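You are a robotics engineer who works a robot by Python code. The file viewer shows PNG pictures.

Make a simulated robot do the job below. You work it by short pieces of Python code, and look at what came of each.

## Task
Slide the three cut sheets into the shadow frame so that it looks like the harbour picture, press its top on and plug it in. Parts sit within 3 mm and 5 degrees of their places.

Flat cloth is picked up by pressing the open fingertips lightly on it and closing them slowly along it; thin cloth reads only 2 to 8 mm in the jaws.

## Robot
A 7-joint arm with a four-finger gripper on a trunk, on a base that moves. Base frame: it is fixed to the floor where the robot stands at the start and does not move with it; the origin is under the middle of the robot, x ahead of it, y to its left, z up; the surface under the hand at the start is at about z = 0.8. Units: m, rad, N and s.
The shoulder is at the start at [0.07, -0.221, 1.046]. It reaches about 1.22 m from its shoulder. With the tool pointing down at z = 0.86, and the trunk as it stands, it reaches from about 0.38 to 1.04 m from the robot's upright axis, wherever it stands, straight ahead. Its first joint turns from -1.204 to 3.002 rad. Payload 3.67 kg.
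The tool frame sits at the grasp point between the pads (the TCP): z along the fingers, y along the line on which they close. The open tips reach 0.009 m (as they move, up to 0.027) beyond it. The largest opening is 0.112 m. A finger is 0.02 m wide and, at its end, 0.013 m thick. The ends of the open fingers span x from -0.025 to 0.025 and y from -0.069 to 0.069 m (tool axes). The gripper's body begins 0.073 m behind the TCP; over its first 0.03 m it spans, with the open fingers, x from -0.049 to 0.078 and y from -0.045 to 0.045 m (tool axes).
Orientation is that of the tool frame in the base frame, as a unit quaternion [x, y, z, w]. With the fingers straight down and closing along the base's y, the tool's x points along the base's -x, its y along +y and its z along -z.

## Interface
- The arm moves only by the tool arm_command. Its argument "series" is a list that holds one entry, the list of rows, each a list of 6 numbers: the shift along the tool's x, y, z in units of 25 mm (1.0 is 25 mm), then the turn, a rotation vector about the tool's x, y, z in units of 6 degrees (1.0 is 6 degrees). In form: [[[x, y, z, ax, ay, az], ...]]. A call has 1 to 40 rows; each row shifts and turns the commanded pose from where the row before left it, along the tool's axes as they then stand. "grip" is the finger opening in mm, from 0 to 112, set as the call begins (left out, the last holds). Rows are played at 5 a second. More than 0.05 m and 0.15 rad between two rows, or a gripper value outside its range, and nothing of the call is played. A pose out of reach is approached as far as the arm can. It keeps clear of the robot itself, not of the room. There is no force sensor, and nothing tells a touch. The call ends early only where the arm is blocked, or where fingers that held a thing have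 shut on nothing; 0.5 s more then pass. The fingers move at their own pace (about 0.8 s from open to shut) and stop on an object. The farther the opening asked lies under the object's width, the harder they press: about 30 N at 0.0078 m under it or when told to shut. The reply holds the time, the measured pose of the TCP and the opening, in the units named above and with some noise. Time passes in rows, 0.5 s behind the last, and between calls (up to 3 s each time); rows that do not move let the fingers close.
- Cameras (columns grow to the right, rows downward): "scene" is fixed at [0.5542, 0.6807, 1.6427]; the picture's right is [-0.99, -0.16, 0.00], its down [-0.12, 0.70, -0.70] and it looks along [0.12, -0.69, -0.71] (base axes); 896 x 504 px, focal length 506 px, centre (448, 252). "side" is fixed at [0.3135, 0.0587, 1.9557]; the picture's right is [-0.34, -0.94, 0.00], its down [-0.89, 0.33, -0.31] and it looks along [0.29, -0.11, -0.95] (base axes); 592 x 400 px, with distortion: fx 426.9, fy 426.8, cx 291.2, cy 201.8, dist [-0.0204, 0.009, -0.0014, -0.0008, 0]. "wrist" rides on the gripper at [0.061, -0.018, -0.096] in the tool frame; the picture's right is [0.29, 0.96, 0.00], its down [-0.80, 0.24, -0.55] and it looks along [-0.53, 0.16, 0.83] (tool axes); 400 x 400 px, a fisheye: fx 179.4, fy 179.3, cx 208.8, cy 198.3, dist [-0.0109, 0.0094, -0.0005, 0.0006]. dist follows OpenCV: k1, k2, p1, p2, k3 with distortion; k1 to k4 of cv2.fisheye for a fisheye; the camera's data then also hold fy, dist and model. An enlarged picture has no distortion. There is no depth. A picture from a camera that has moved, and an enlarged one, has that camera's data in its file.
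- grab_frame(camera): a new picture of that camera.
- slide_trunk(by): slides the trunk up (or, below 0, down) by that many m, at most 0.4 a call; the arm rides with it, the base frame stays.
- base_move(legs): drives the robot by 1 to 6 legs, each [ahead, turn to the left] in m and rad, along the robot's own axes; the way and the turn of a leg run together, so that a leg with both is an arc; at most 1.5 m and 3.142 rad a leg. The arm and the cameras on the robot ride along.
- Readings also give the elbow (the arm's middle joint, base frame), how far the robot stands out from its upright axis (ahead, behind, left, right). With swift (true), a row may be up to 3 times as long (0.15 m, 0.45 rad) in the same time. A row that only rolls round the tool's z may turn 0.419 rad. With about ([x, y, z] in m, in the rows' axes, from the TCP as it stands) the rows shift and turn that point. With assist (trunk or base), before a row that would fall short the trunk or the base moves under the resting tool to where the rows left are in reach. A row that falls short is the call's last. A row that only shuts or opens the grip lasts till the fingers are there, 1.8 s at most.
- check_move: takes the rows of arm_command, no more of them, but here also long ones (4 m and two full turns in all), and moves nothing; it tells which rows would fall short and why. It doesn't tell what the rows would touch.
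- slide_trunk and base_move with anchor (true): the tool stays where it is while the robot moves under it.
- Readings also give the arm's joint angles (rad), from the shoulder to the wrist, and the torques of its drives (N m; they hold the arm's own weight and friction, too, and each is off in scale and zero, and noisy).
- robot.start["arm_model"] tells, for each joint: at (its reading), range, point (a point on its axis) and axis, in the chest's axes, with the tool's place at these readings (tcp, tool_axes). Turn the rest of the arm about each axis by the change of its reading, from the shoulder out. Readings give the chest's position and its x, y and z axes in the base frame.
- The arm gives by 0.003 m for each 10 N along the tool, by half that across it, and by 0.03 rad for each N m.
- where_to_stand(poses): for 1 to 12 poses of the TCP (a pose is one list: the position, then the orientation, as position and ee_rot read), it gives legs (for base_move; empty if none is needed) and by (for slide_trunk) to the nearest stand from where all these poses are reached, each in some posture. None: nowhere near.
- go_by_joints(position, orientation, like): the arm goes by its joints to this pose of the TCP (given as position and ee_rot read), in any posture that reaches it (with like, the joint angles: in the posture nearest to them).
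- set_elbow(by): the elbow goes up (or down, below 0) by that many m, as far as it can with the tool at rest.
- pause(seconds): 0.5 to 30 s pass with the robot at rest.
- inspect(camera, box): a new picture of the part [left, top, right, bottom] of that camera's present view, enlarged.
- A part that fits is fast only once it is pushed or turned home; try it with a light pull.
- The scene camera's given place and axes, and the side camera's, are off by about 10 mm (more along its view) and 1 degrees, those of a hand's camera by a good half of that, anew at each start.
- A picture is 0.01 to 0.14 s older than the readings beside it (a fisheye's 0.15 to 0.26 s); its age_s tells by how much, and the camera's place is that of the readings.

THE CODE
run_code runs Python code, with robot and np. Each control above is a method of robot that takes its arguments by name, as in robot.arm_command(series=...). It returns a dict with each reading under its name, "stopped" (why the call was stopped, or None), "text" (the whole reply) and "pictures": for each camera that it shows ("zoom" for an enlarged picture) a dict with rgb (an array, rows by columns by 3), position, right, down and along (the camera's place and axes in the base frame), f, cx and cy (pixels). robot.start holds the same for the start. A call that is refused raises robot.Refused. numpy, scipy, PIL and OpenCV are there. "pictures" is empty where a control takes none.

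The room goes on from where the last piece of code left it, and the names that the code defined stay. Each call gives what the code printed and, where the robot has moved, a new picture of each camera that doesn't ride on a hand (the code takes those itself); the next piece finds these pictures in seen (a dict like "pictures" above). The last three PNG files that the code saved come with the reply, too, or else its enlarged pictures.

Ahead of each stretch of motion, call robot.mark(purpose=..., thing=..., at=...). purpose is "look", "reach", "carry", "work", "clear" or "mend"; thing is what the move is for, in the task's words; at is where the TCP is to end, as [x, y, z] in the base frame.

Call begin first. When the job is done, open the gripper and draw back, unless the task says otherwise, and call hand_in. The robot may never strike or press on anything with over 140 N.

Request:
begin()

```text
The code runs in /workdir/runs/start0.
time_s: 0.0
position: [0.5686, -0.4071, 1.1662]
ee_rot: [0.0, 1.0, 0.0, 0.0]
finger_gap: 0.112
joint angles: [2.96, -0.175, -0.539, 1.927, 0.264, -1.159, -0.623]
joint torques: [25.78, -2.66, -3.9, -19.04, -0.26, -0.05, 0.05]
elbow: [0.1936, -0.1508, 1.5457]
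trunk travel left (down, up): [-0.494, 0.346]
robot x, y, heading: [-0.0024, -0.0029, -0.0]
stands out: [0.634, 0.28, 0.3, 0.485]
chest position: [-0.0, 0.0003, 1.0467]
chest axes: [[1.0, 0.0, -0.0001], [0.0, 1.0, 0.0003], [0.0001, -0.0003, 1.0]]
at 0 s; pictures: scene, side
```

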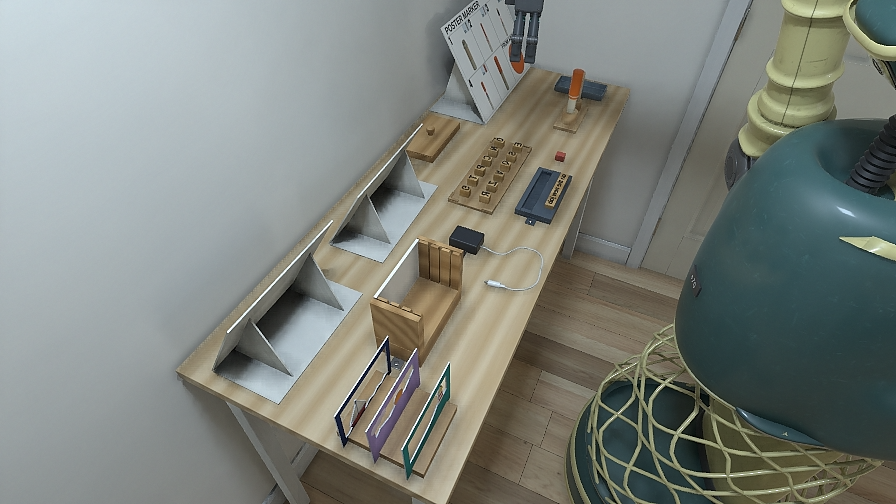

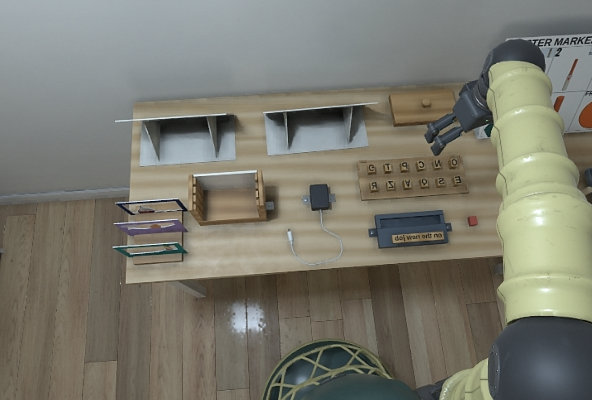

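```python
from PIL import Image
import cv2
print({k:v for k,v in robot.start.items() if k not in('pictures','text')})
def save(p,name,s=1):
    im=Image.fromarray(np.asarray(p['rgb']).astype(np.uint8))
    if s!=1: im=im.resize((int(im.width*s),int(im.height*s)),Image.LANCZOS)
    im.save(name)
for k,p in robot.start['pictures'].items(): print(k,{a:b for a,b in p.items() if a!='rgb'})
r=robot.inspect(camera='scene',box=[300,200,560,500]); save(r['pictures']['zoom'],'a.png'); print({a:b for a,b in r['pictures']['zoom'].items() if a!='rgb'}, r['pictures']['zoom']['rgb'].shape)
r=robot.inspect(camera='side',box=[100,130,300,290]); save(r['pictures']['zoom'],'b.png')
r=robot.grab_frame(camera='wrist'); save(r['pictures']['wrist'],'c.png',2); print(r['text'])
```

```text
{'stopped': None, 'time_s': 0.0, 'position': [0.5686, -0.4071, 1.1662], 'ee_rot': [0.0, 1.0, 0.0, 0.0], 'finger_gap': 0.112, 'joint angles': [2.96, -0.175, -0.539, 1.927, 0.264, -1.159, -0.623], 'joint torques': [25.78, -2.66, -3.9, -19.04, -0.26, -0.05, 0.05], 'elbow': [0.1936, -0.1508, 1.5457], 'trunk travel left (down, up)': [-0.494, 0.346], 'robot x, y, heading': [-0.0024, -0.0029, -0.0], 'stands out': [0.634, 0.28, 0.3, 0.485], 'chest position': [-0.0, 0.0003, 1.0467], 'chest axes': [[1.0, 0.0, -0.0001], [0.0, 1.0, 0.0003], [0.0001, -0.0003, 1.0]], 'arm_model': {'at': [2.96008, -0.17436, -0.53913, 1.92649, 0.26407, -1.15872, -0.62256], 'range': [[-1.15192, 2.96706], [-0.40143, 2.56563], [-2.56563, 2.56563], [0.03491, 2.51327], [-2.86234, 2.86234], [-2.00713, 2.00713], [-3.00197, 3.00197]], 'point': [[0.0699, -0.1359, 0.0001], [0.0699, -0.2212, 0.0002], [0.0976, -0.194, 0.1513], [0.1937, -0.1492, 0.5014], [0.3251, -0.2318, 0.4722], [0.5681, -0.4063, 0.3416], [0.5681, -0.4063, 0.2866]], 'axis': [[0.0, -1.0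, 0.0003], [0.9836, -0.0001, -0.1805], [0.1777, 0.1739, 0.9686], [0.478, 0.8451, -0.2394], [0.7444, -0.5345, -0.4002], [-0.5832, -0.8124, 0.0001], [0.0002, -0.0003, -1.0]], 'slides': [False, False, False, False, False, False, False], 'tcp': [0.5682, -0.4063, 0.1201], 'tool_axes': [[-1.0, 0.0, -0.0002], [0.0, 1.0, -0.0003], [0.0002, -0.0003, -1.0]]}}
scene {'position': array([0.5542, 0.6807, 1.6427]), 'right': array([-0.9865, -0.1639,  0.    ]), 'down': array([-0.1164,  0.7008, -0.7038]), 'along': array([ 0.1153, -0.6942, -0.7104]), 'f': 506.3, 'cx': 448.0, 'cy': 252.0, 'age_s': 0.047}
wrist {'position': array([ 0.5085, -0.4236,  1.2624]), 'right': array([-2.887e-01,  9.574e-01,  7.000e-04]), 'down': array([0.7972, 0.24  , 0.5539]), 'along': array([ 0.5301,  0.1604, -0.8326]), 'f': 179.4, 'cx': 208.8, 'cy': 198.3, 'fy': 179.3, 'dist': array([-0.0109,  0.0094, -0.0005,  0.0006]), 'model': 'fisheye', 'age_s': 0.182}
side {'position': array([0.3135, 0.0587, 1.9557]), 'right': array([-0.3449, -0.9386,  0.    ]), 'down': array([-0.8924,  0.3279, -0.3099]), 'along': array([ 0.2909, -0.1069, -0.9508]), 'f': 426.9, 'cx': 291.2, 'cy': 201.8, 'fy': 426.8, 'dist': array([-0.0204,  0.009 , -0.0014, -0.0008,  0.    ]), 'model': 'radial', 'age_s': 0.066}
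{'position': array([0.5542, 0.6807, 1.6427]), 'right': array([-0.9865, -0.1639,  0.    ]), 'down': array([-0.1164,  0.7008, -0.7038]), 'along': array([ 0.1153, -0.6942, -0.7104]), 'f': 850.6, 'cx': 478.2, 'cy': 87.4, 'age_s': 0.047} (504, 896, 3)
taken
at 0 s; pictures: a.png, b.png, c.png
```

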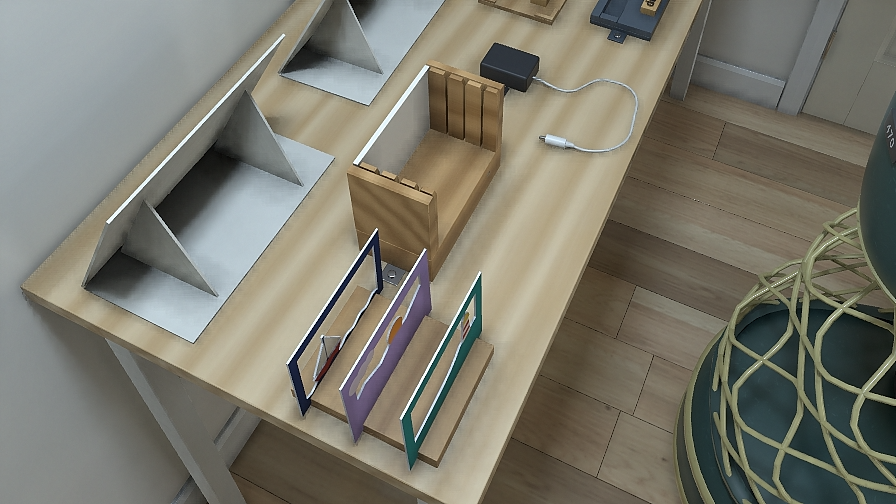

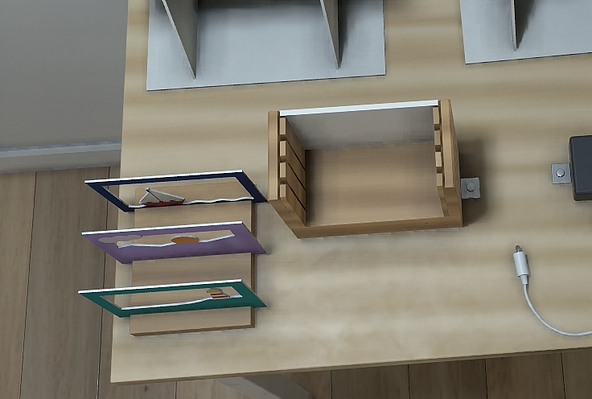

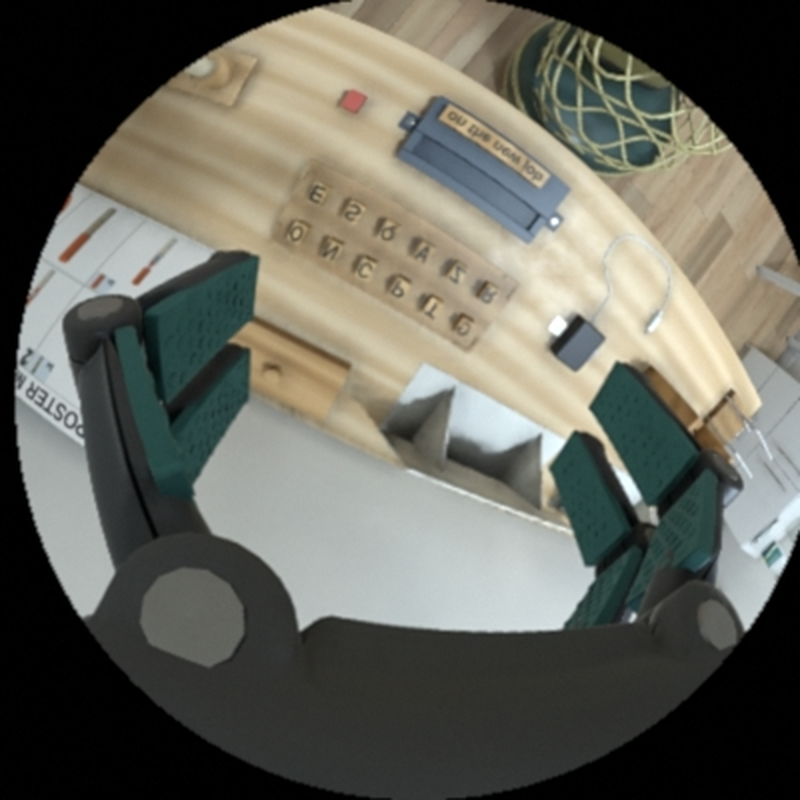

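```python
def zoom(cam,box,name=None):
    r=robot.inspect(camera=cam,box=box); p=r['pictures']['zoom']
    if name: save(p,name)
    return p
zoom('scene',[160,100,480,420],'a.png')
zoom('side',[100,60,400,200],'b.png')
zoom('scene',[310,320,480,490],'c.png')
```

```text
at 0 s; pictures: a.png, b.png, c.png
```

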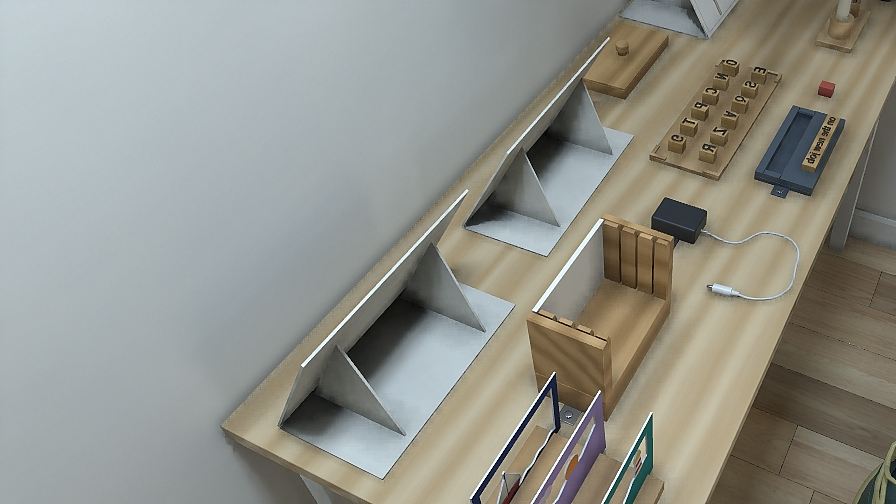

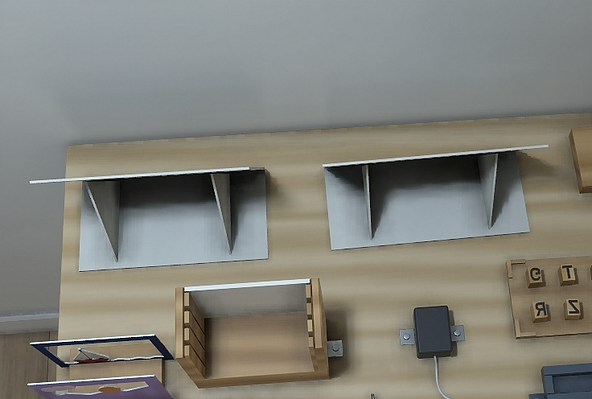

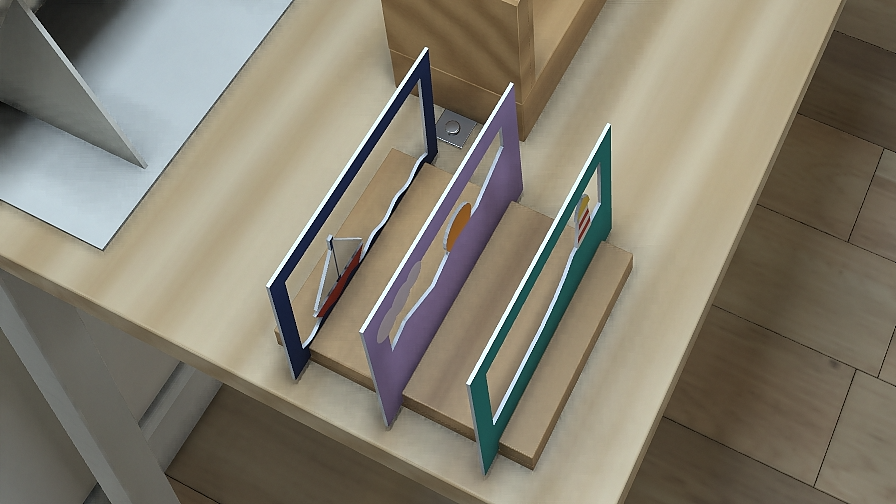

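```python
from scipy.spatial.transform import Rotation as Rot
from scipy.optimize import least_squares
np.set_printoptions(precision=4,suppress=True,linewidth=160)
def camR(p):
    M=np.array([p['right'],p['down'],p['along']]).T
    U,S,Vt=np.linalg.svd(M); return U@Vt
def Kof(p): return np.array([[p['f'],0,p['cx']],[0,p.get('fy',p['f']),p['cy']],[0,0,1.]])
def ray(p,u,v):
    pt=np.array([[[u,v]]],float); m=p.get('model')
    if m=='fisheye': n=cv2.fisheye.undistortPoints(pt,Kof(p),np.array(p['dist'],float))[0,0]
    elif m=='radial': n=cv2.undistortPoints(pt,Kof(p),np.array(p['dist'],float))[0,0]
    else: n=np.array([(u-p['cx'])/p['f'],(v-p['cy'])/p.get('fy',p['f'])])
    d=camR(p)@np.array([n[0],n[1],1]); return np.array(p['position'],float),d/np.linalg.norm(d)
def proj(p,X):
    X=np.atleast_2d(np.array(X,float)); c=(X-p['position'])@camR(p); m=p.get('model')
    if m=='fisheye':
        r=np.hypot(c[:,0],c[:,1]); th=np.arctan2(r,c[:,2]); k=p['dist']
        td=th*(1+k[0]*th**2+k[1]*th**4+k[2]*th**6+k[3]*th**8); n=c[:,:2]*(td/np.maximum(r,1e-12))[:,None]
    elif m=='radial':
        return cv2.projectPoints(c.reshape(-1,1,3),np.zeros(3),np.zeros(3),Kof(p),np.array(p['dist'],float))[0][:,0]
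    else: n=c[:,:2]/c[:,2:]
    return n*[p['f'],p.get('fy',p['f'])]+[p['cx'],p['cy']]
def onz(p,u,v,z):
    o,d=ray(p,u,v); return o+d*(z-o[2])/d[2]
def tri(*obs):
    A=np.zeros((3,3));b=np.zeros(3);rs=[ray(*o) for o in obs]
    for o,d in rs:
        M=np.eye(3)-np.outer(d,d);A+=M;b+=M@o
    X=np.linalg.solve(A,b)
    return X,[round(float(np.linalg.norm(np.cross(X-o,d))),4) for o,d in rs]
SC=robot.start['pictures']['scene'];SD=robot.start['pictures']['side'];W0=robot.start['pictures']['wrist']
for n,a,b in [('table far left',(177,372),(134,101)),('table near left',(447,503),(126,283)),('b1 base near left',(279,404),(140,166)),('b1 base near right',(362,293),(235,159)),('b1 top left',(228,332),(115,121)),('b1 top right',(332,221),(227,114)),('b2 top l',(357,199),(263,113)),('b2 top r',(422,124),(377,103)),('knob',(431,129),(426,103)),('plug',(486,282),(289,229))]:
    print(n,*tri((SC,*a),(SD,*b)))
print('wall',onz(SD,0,205,0),onz(SD,125,196,0))
zoom('side',[180,160,285,231],'a.png')
zoom('scene',[350,230,490,370],'b.png')
zoom('side',[100,195,205,266],'c.png')
```

```text
table far left [1.1295 0.2683 0.8203] [0.0016, 0.0016]
table near left [0.5984 0.4153 0.8296] [0.0016, 0.0016]
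b1 base near left [0.9137 0.3013 0.8256] [0.0034, 0.0034]
b1 base near right [0.8387 0.0383 0.8316] [0.0044, 0.0044]
b1 top left [0.9526 0.2902 1.0148] [0.0028, 0.0028]
b1 top right [0.8781 0.0231 1.0129] [0.0044, 0.0044]
b2 top l [ 0.8582 -0.0642  0.9978] [0.0043, 0.0043]
b2 top r [ 0.7815 -0.344   1.0076] [0.0055, 0.0055]
knob [ 0.798  -0.5332  0.8769] [0.0069, 0.0069]
plug [ 0.5891 -0.0359  0.831 ] [0.0024, 0.0024]
wall [1.3808 1.1663 0.    ] [1.2171 0.5852 0.    ]
at 0 s; pictures: a.png, b.png, c.png
```

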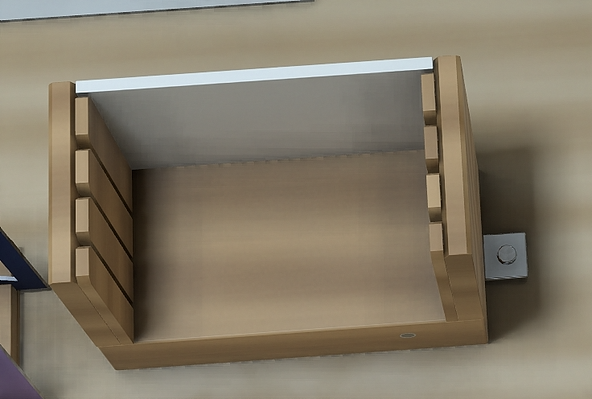

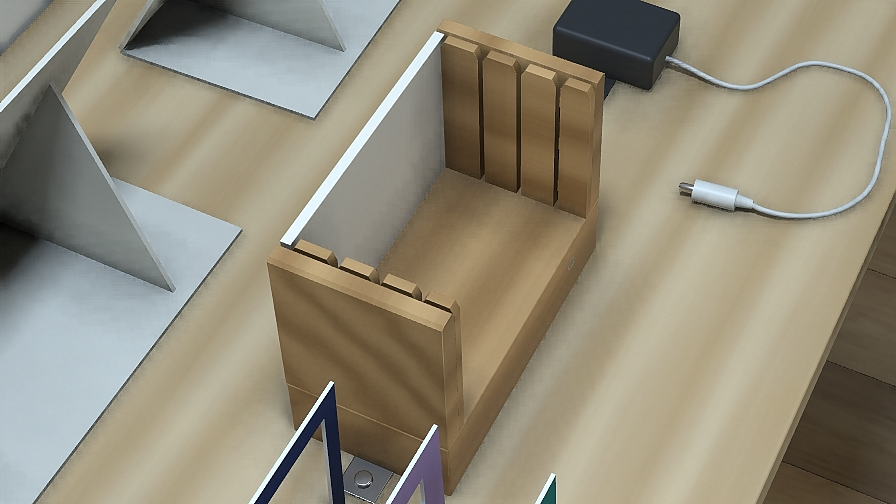

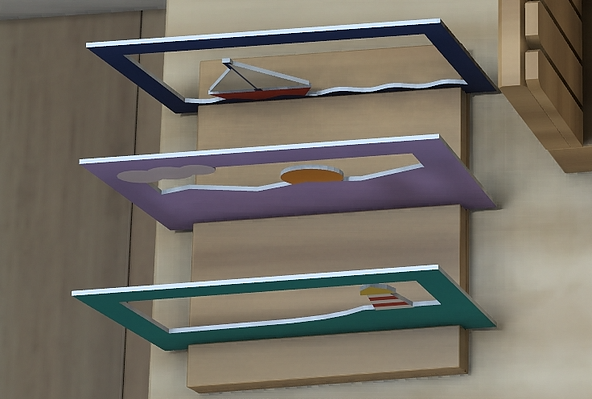

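```python
def sheet(ps,name,cols=2):
    ims=[np.asarray(p['rgb'] if isinstance(p,dict) else p).astype(np.uint8) for p in ps]
    h=max(i.shape[0] for i in ims);w=max(i.shape[1] for i in ims);rows=(len(ims)+cols-1)//cols
    o=np.zeros((rows*h,cols*w,3),np.uint8)
    for k,i in enumerate(ims): o[(k//cols)*h:(k//cols)*h+i.shape[0],(k%cols)*w:(k%cols)*w+i.shape[1]]=i
    Image.fromarray(o).save(name)
lid_sc=zoom('scene',[360,95,510,179]);lid_sd=zoom('side',[375,75,474,142])
plug_sc=zoom('scene',[420,218,570,302]);plug_sd=zoom('side',[265,205,364,272])
g0_sc=zoom('scene',[450,0,600,84]);g0_sd=zoom('side',[405,95,504,162])
sheet([lid_sc,lid_sd],'a.png',1);sheet([plug_sc,plug_sd],'b.png',1);sheet([g0_sc,g0_sd],'c.png',1)
for p in(lid_sc,lid_sd): print({a:b for a,b in p.items() if a!='rgb'})
```

```text
{'position': array([0.5542, 0.6807, 1.6427]), 'right': array([-0.9865, -0.1639,  0.    ]), 'down': array([-0.1164,  0.7008, -0.7038]), 'along': array([ 0.1153, -0.6942, -0.7104]), 'f': 3024.4, 'cx': 525.7, 'cy': 938.9, 'age_s': 0.047}
{'position': array([0.3135, 0.0587, 1.9557]), 'right': array([-0.3449, -0.9386,  0.    ]), 'down': array([-0.8924,  0.3279, -0.3099]), 'along': array([ 0.2909, -0.1069, -0.9508]), 'f': 2524.1, 'cx': -495.4, 'cy': 752.7, 'age_s': 0.066}
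at 0 s; pictures: a.png, b.png, c.png
```

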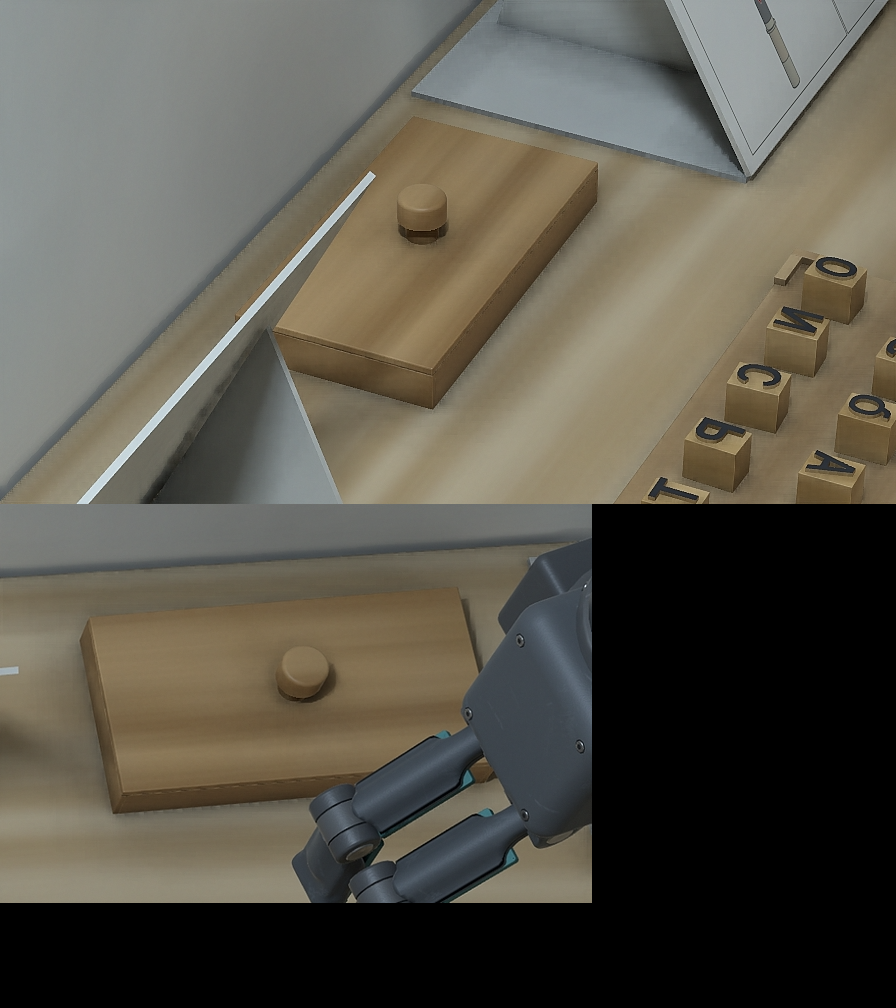

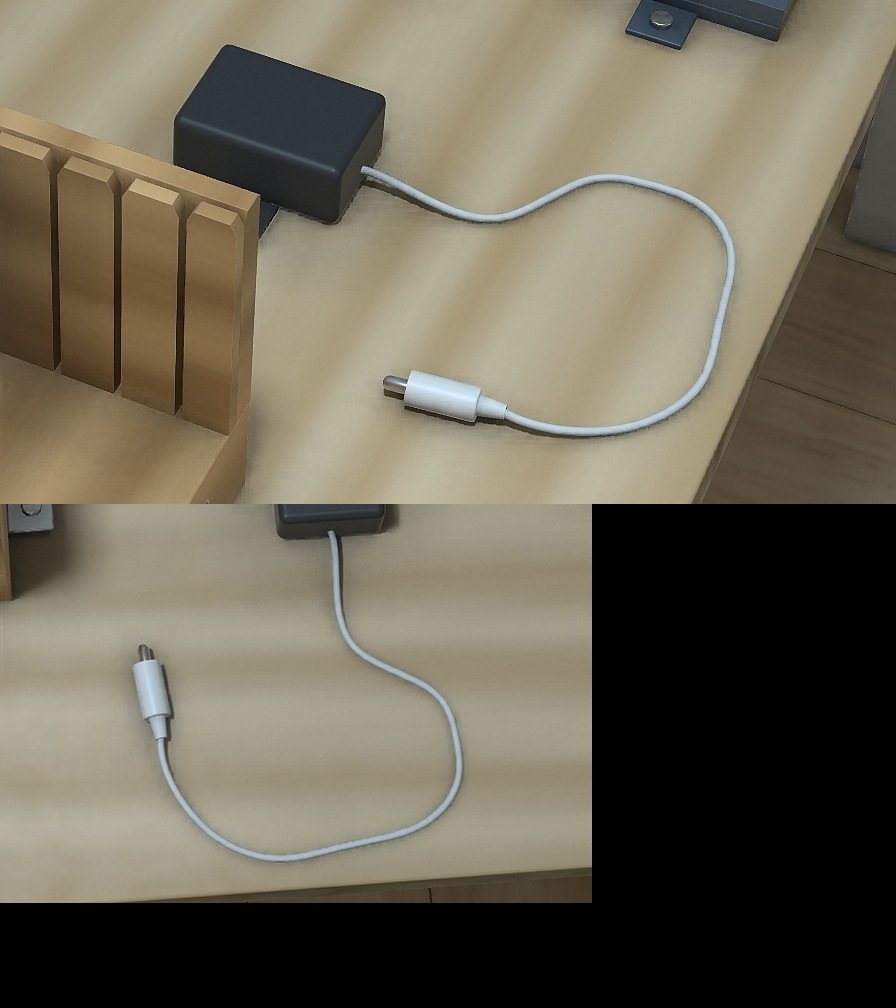

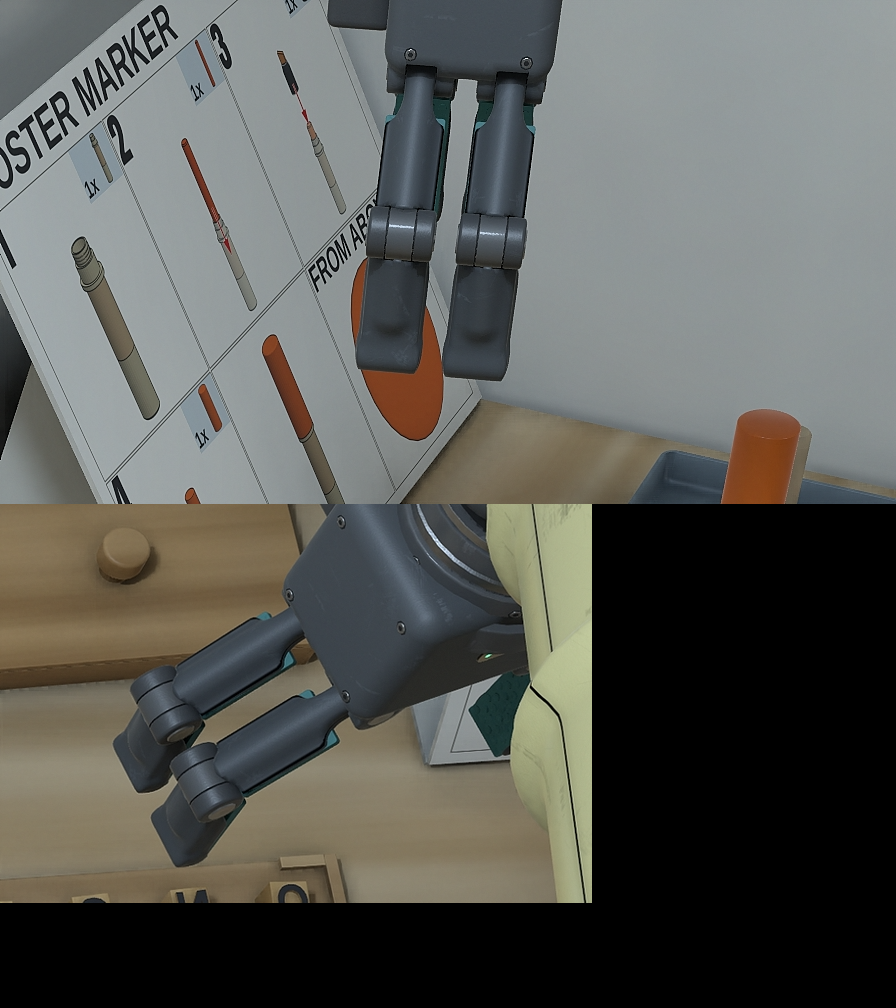

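```python
w0a=zoom('wrist',[180,30,300,150]);w0b=zoom('wrist',[255,100,355,200]);w0c=zoom('wrist',[100,140,200,240]);w0d=zoom('wrist',[130,60,270,200])
for p in (w0a,w0b): print({a:b for a,b in p.items() if a!='rgb'},p['rgb'].shape)
sheet([w0a,w0b,w0c,w0d],'a.png')
TH=np.radians(-15.5);U=np.array([np.cos(TH),np.sin(TH),0]);V=np.array([-np.sin(TH),np.cos(TH),0]);Z=np.array([0,0,1.])
def uvz(u,v,z): return u*U+v*V+z*Z
def touv(p): p=np.array(p); return np.stack([p@U,p@V,p@Z],-1)
def Rdown(ydir):
    y=np.array(ydir,float);y/=np.linalg.norm(y);z=-Z;return np.array([np.cross(y,z),y,z]).T
class S: pass
st=S(); st.p=np.array(robot.start['position']); st.R=Rot.from_quat(robot.start['ee_rot']).as_matrix(); st.log=[]
def rows_from(poses,p=None,R=None):
    p=st.p.copy() if p is None else p;R=st.R.copy() if R is None else R;rows=[]
    for q,Q in poses:
        rows.append([float(x) for x in np.r_[R.T@(q-p)/0.025,Rot.from_matrix(R.T@Q).as_rotvec()/np.radians(6)]]);p,R=q,Q
    return rows
def plan(wps,v=0.035,w=0.13,blend=0.03,ease=2.0,p0=None,R0=None):
    # wps: list of (pos,R[,speed]); corners rounded; returns poses per row
    from scipy.ndimage import gaussian_filter1d
    P=[st.p if p0 is None else p0]+[np.array(a[0],float) for a in wps];Rs=[st.R if R0 is None else R0]+[a[1] for a in wps];vs=[a[2] if len(a)>2 else v for a in wps]
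    T=[0]
    for i in range(len(wps)):
        ang=np.linalg.norm(Rot.from_matrix(Rs[i].T@Rs[i+1]).as_rotvec())
        T.append(T[-1]+max(np.linalg.norm(P[i+1]-P[i])/vs[i],ang/w,1e-3))
    def lin(t):
        t=min(max(t,0),T[-1]);i=min(np.searchsorted(T,t,side='right')-1,len(wps)-1);s=(t-T[i])/(T[i+1]-T[i])
        return P[i]+s*(P[i+1]-P[i]),Rs[i]@Rot.from_rotvec(s*Rot.from_matrix(Rs[i].T@Rs[i+1]).as_rotvec()).as_matrix()
    def at(t):
        p,R=lin(t)
        for i in range(1,len(wps)):
            la=np.linalg.norm(P[i]-P[i-1]);lb=np.linalg.norm(P[i+1]-P[i])
            if min(la,lb)<1e-6 or blend<=0: continue
            ta=(T[i]-T[i-1])*min(.5,blend/la);tb=(T[i+1]-T[i])*min(.5,blend/lb)
            if T[i]-ta<t<T[i]+tb:
                s=(t-T[i]+ta)/(ta+tb);p=(1-s)**2*lin(T[i]-ta)[0]+2*s*(1-s)*P[i]+s*s*lin(T[i]+tb)[0]
        return p,R
    n=1
    while True:
        k=np.arange(n);sp=np.minimum(1,np.minimum(k+1,n-k)/(ease+1))
        if sp.sum()>=T[-1]: break
        n+=1
    ts=np.cumsum(sp)/sp.sum()*T[-1]
    return [at(t) for t in ts]
def report(r):
    p=np.array(r['position']);R=Rot.from_quat(r['ee_rot']).as_matrix();st.r=r;st.mp=p;st.mR=R;st.log.append(r)
    print('t',r['time_s'],'stop',r['stopped'],'uvz',touv(p),'err mm',touv(p-st.p)*1000,'rot err deg(uvz)',np.degrees(touv(Rot.from_matrix(R@st.R.T).as_rotvec())),'gap',r['finger_gap']);print('  q',r['joint angles'],'tau',r['joint torques'])
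def play(poses,grip=None,pre=0,post=0):
    rows=[[0.]*6]*pre+rows_from(poses)+[[0.]*6]*post
    assert len(rows)<=40,len(rows)
    kw={} if grip is None else {'grip':grip}
    r=robot.arm_command(series=[rows],**kw)
    if poses: st.p,st.R=poses[-1][0].copy(),poses[-1][1].copy()
    report(r);return r
def check(poses): r=robot.check_move(series=[rows_from(poses)]);print(len(poses),r['text'])
RA=Rdown(-U);RB=Rdown(U)
look1=uvz(0.86,0.30,1.16)
ps=plan([(look1,RA)]);check(ps)
```

```text
{'position': array([ 0.5085, -0.4236,  1.2624]), 'right': array([-0.2887,  0.9574,  0.0007]), 'down': array([0.7972, 0.24  , 0.5539]), 'along': array([ 0.5301,  0.1604, -0.8326]), 'f': 303.6, 'cx': 104.7, 'cy': 484.4, 'age_s': 0.182} (400, 400, 3)
{'position': array([ 0.5085, -0.4236,  1.2624]), 'right': array([-0.2887,  0.9574,  0.0007]), 'down': array([0.7972, 0.24  , 0.5539]), 'along': array([ 0.5301,  0.1604, -0.8326]), 'f': 406.6, 'cx': -107.2, 'cy': 367.8, 'age_s': 0.182} (400, 400, 3)
19 every row is in reach
at 0 s; pictures: scene, side, a.png
```

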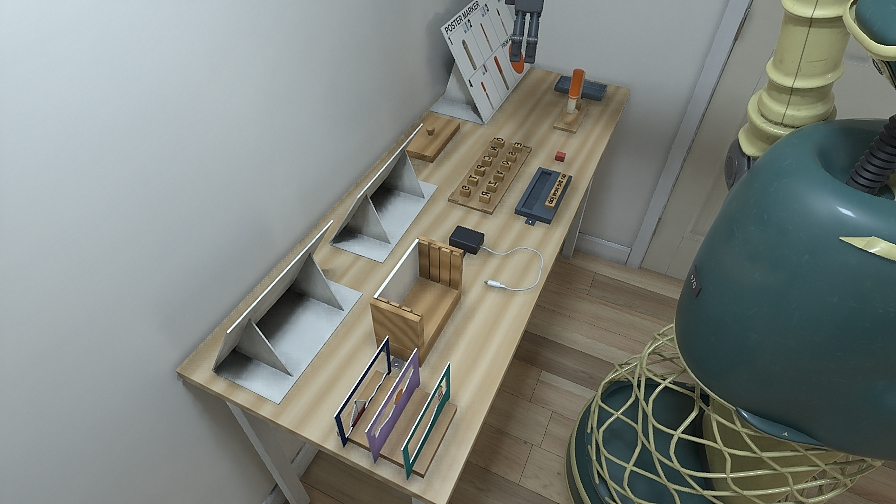

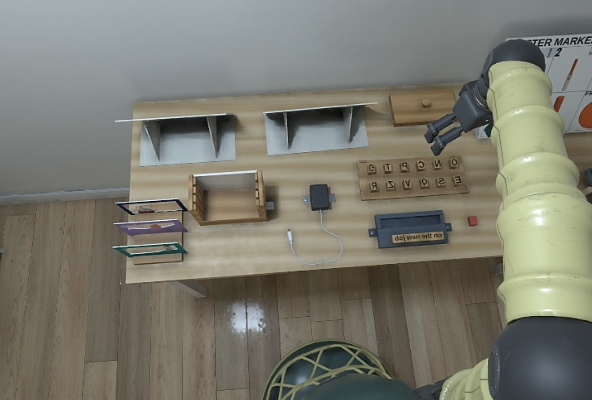

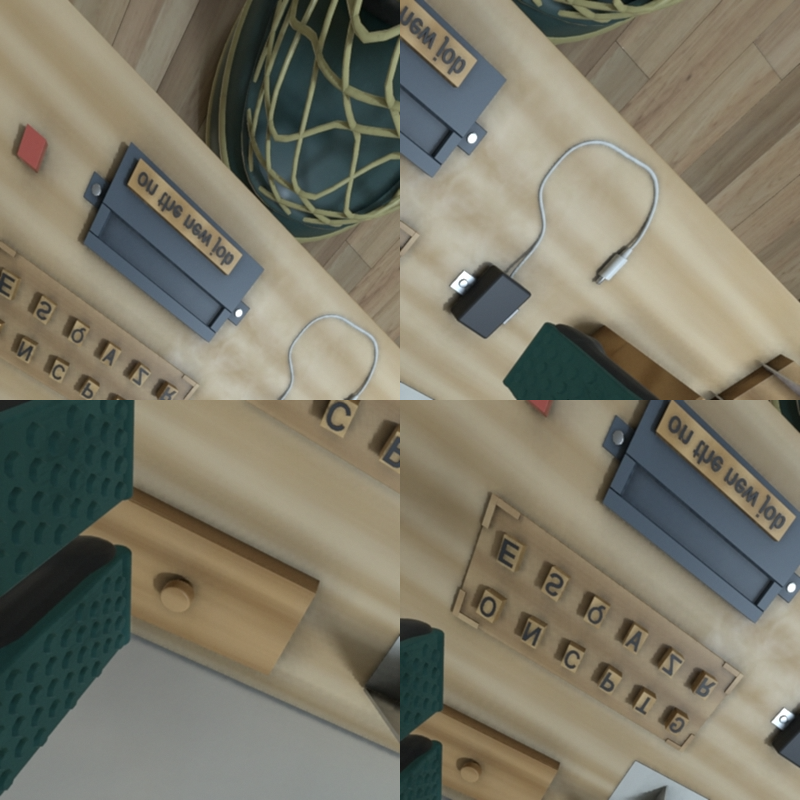

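```python
fr_sd=zoom('side',[182,164,281,231]);fr_sc1=zoom('scene',[350,228,500,312]);fr_sc2=zoom('scene',[340,290,490,374])
rk_sd=zoom('side',[103,198,202,265]);rk_sc1=zoom('scene',[320,330,470,414]);rk_sc2=zoom('scene',[320,402,470,486])
st_sd=zoom('side',[360,145,480,226]);st_sd2=zoom('side',[362,190,482,271]);st_sc=zoom('scene',[430,130,600,226])
robot.mark(purpose='look',thing='harbour picture',at=look1.tolist())
play(ps)
w1=robot.grab_frame(camera='wrist')['pictures']['wrist'];save(w1,'a.png',2)
```

```text
t 4.3 stop None uvz [0.8599 0.2996 1.1617] err mm [-0.0893 -0.4027  1.7   ] rot err deg(uvz) [-0.4125  0.0257  0.1339] gap 0.112
  q [2.36, -0.26, 0.162, 0.82, 0.063, -1.511, -1.007] tau [51.23, 13.68, -0.24, -19.89, -0.17, -0.09, 0.01]
at 4 s; pictures: scene, side, a.png
```

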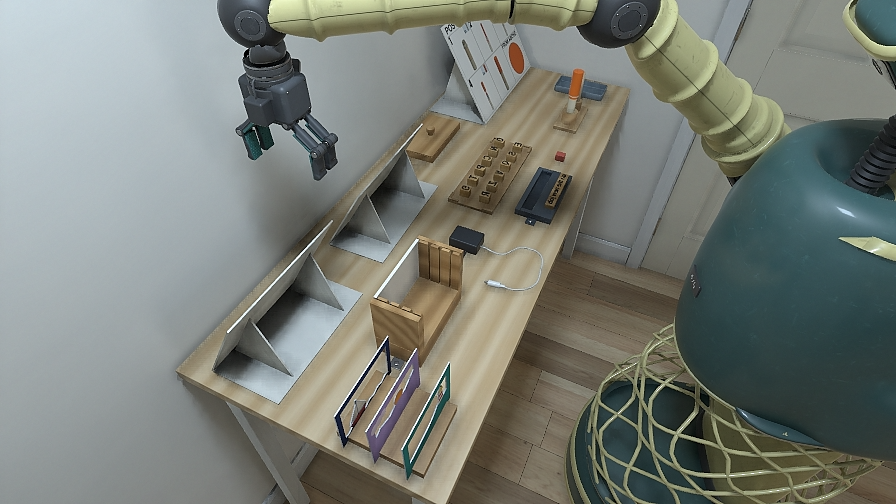

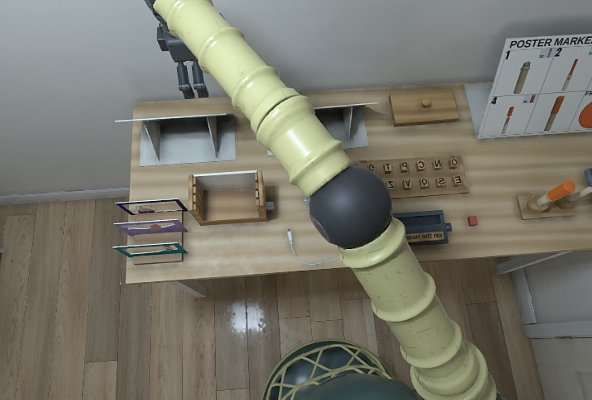

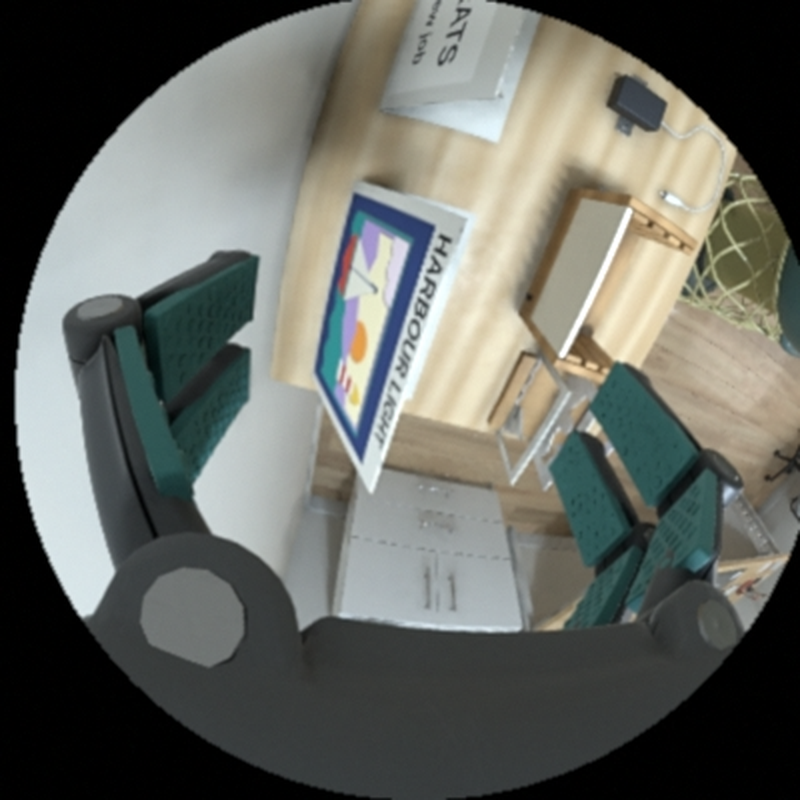

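```python
w1a=zoom('wrist',[115,85,280,250]);w1b=zoom('wrist',[250,85,355,190]);w1c=zoom('wrist',[238,120,304,186]);w1d=zoom('wrist',[235,170,310,245])
sheet([w1a,w1b,w1c,w1d],'a.png')
w1e=zoom('wrist',[150,85,240,175]);w1f=zoom('wrist',[140,155,230,245]);w1g=zoom('wrist',[290,30,370,110]);w1h=zoom('wrist',[280,80,350,150])
sheet([w1e,w1f,w1g,w1h],'b.png')
lid_sd2=zoom('side',[375,75,474,142]);g1_sc=zoom('scene',[200,85,380,186]);g1_sd=zoom('side',[135,30,245,104])
sheet([lid_sd2,g1_sc,g1_sd],'c.png',1)
```

```text
at 4 s; pictures: a.png, b.png, c.png
```

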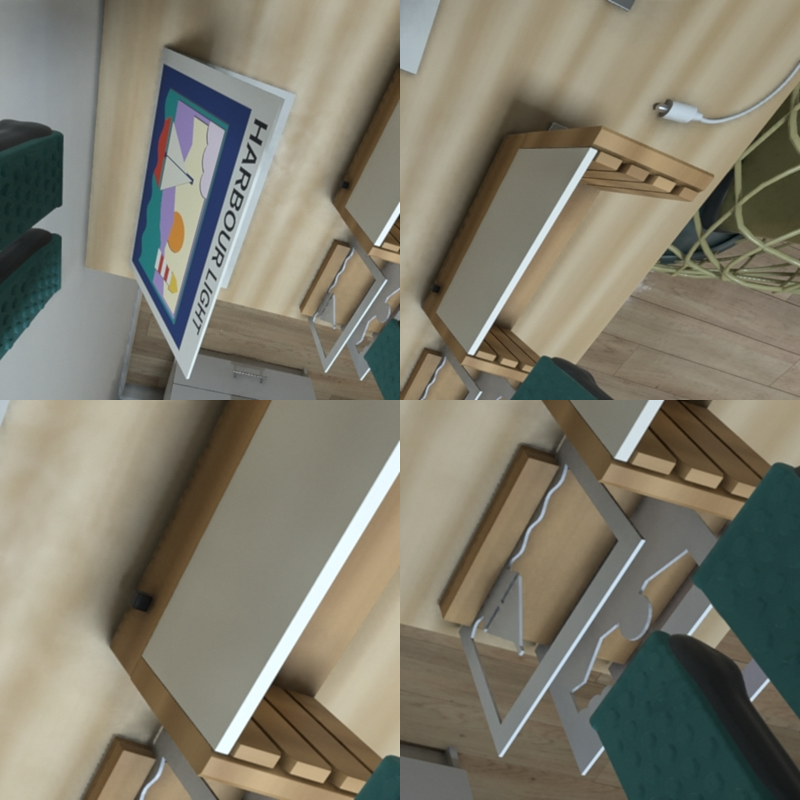

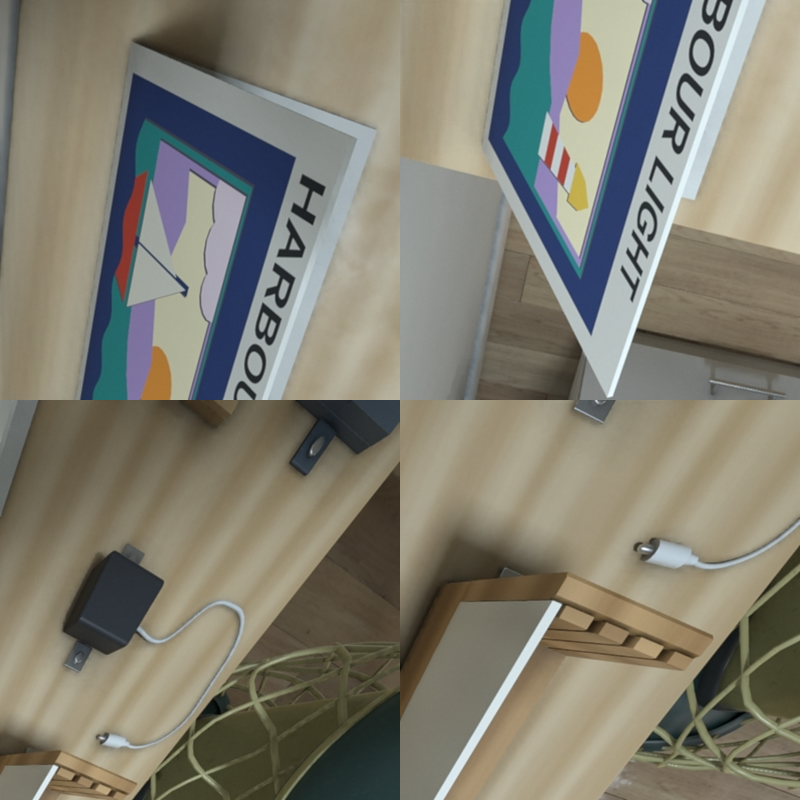

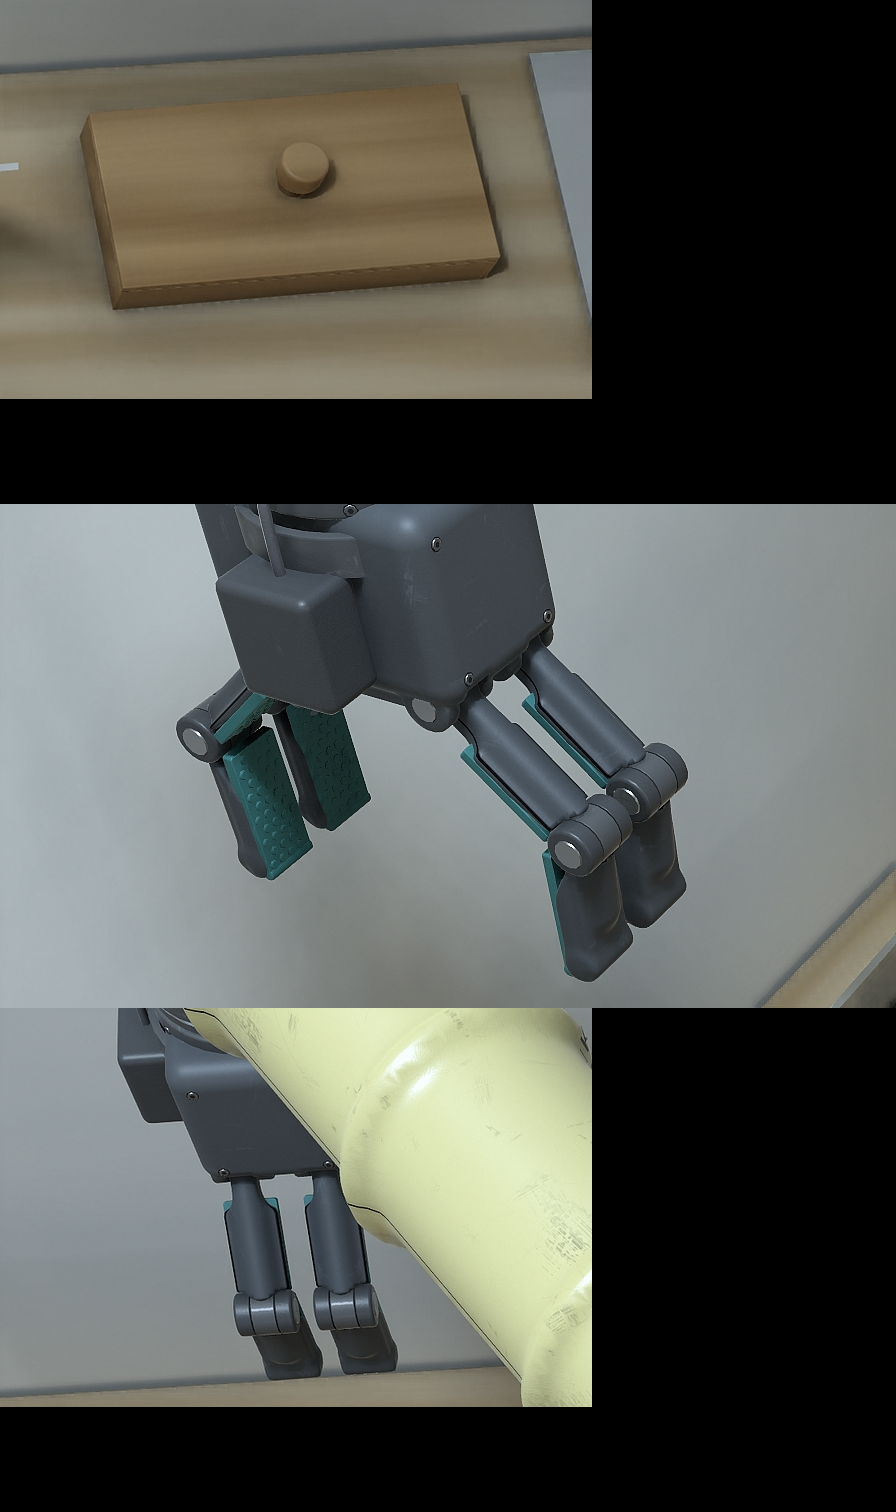

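```python
from PIL import ImageDraw
def crop(p,c,r=40,s=5,gain=1.0,grid=0,marks=None):
    im=Image.fromarray(np.clip(np.asarray(p['rgb']).astype(float)*gain,0,255).astype(np.uint8))
    x0,y0=int(round(c[0]))-r,int(round(c[1]))-r
    im=im.crop((x0,y0,x0+2*r,y0+2*r)).resize((2*r*s,2*r*s),Image.BICUBIC);d=ImageDraw.Draw(im)
    if grid:
        for x in range((x0//grid+1)*grid,x0+2*r,grid):
            d.text(((x-x0+.5)*s-8,0),str(x),fill=(255,255,0))
            for y in range((y0//grid+1)*grid,y0+2*r,grid):
                X,Y=(x-x0+.5)*s,(y-y0+.5)*s;d.ellipse([X-1,Y-1,X+1,Y+1],fill=(0,255,255))
        for y in range((y0//grid+1)*grid,y0+2*r,grid): d.text((0,(y-y0+.5)*s-5),str(y),fill=(255,255,0))
    if marks is not None:
        for x,y in marks:
            X,Y=(x-x0+.5)*s,(y-y0+.5)*s;d.line([X-4,Y,X+4,Y],fill=(255,0,0));d.line([X,Y-4,X,Y+4],fill=(255,0,0))
    return np.array(im)
z1=zoom('wrist',[250,134,280,164]);z2=zoom('side',[240,212,264,228]);z3=zoom('scene',[440,294,470,312])
sheet([crop(w1c,(142,202),gain=1.8),z1,crop(fr_sd,(418,332),gain=1.5),crop(fr_sc2,(680,82),gain=1.5)],'a.png')
sheet([z2,z3],'b.png',1)
sheet([fr_sd,fr_sc1,fr_sc2],'c.png',1)
print(z1['f'],z2['f'],z3['f'])
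```

```text
1492.2 6619.7 8101.2
at 4 s; pictures: a.png, b.png, c.png
```

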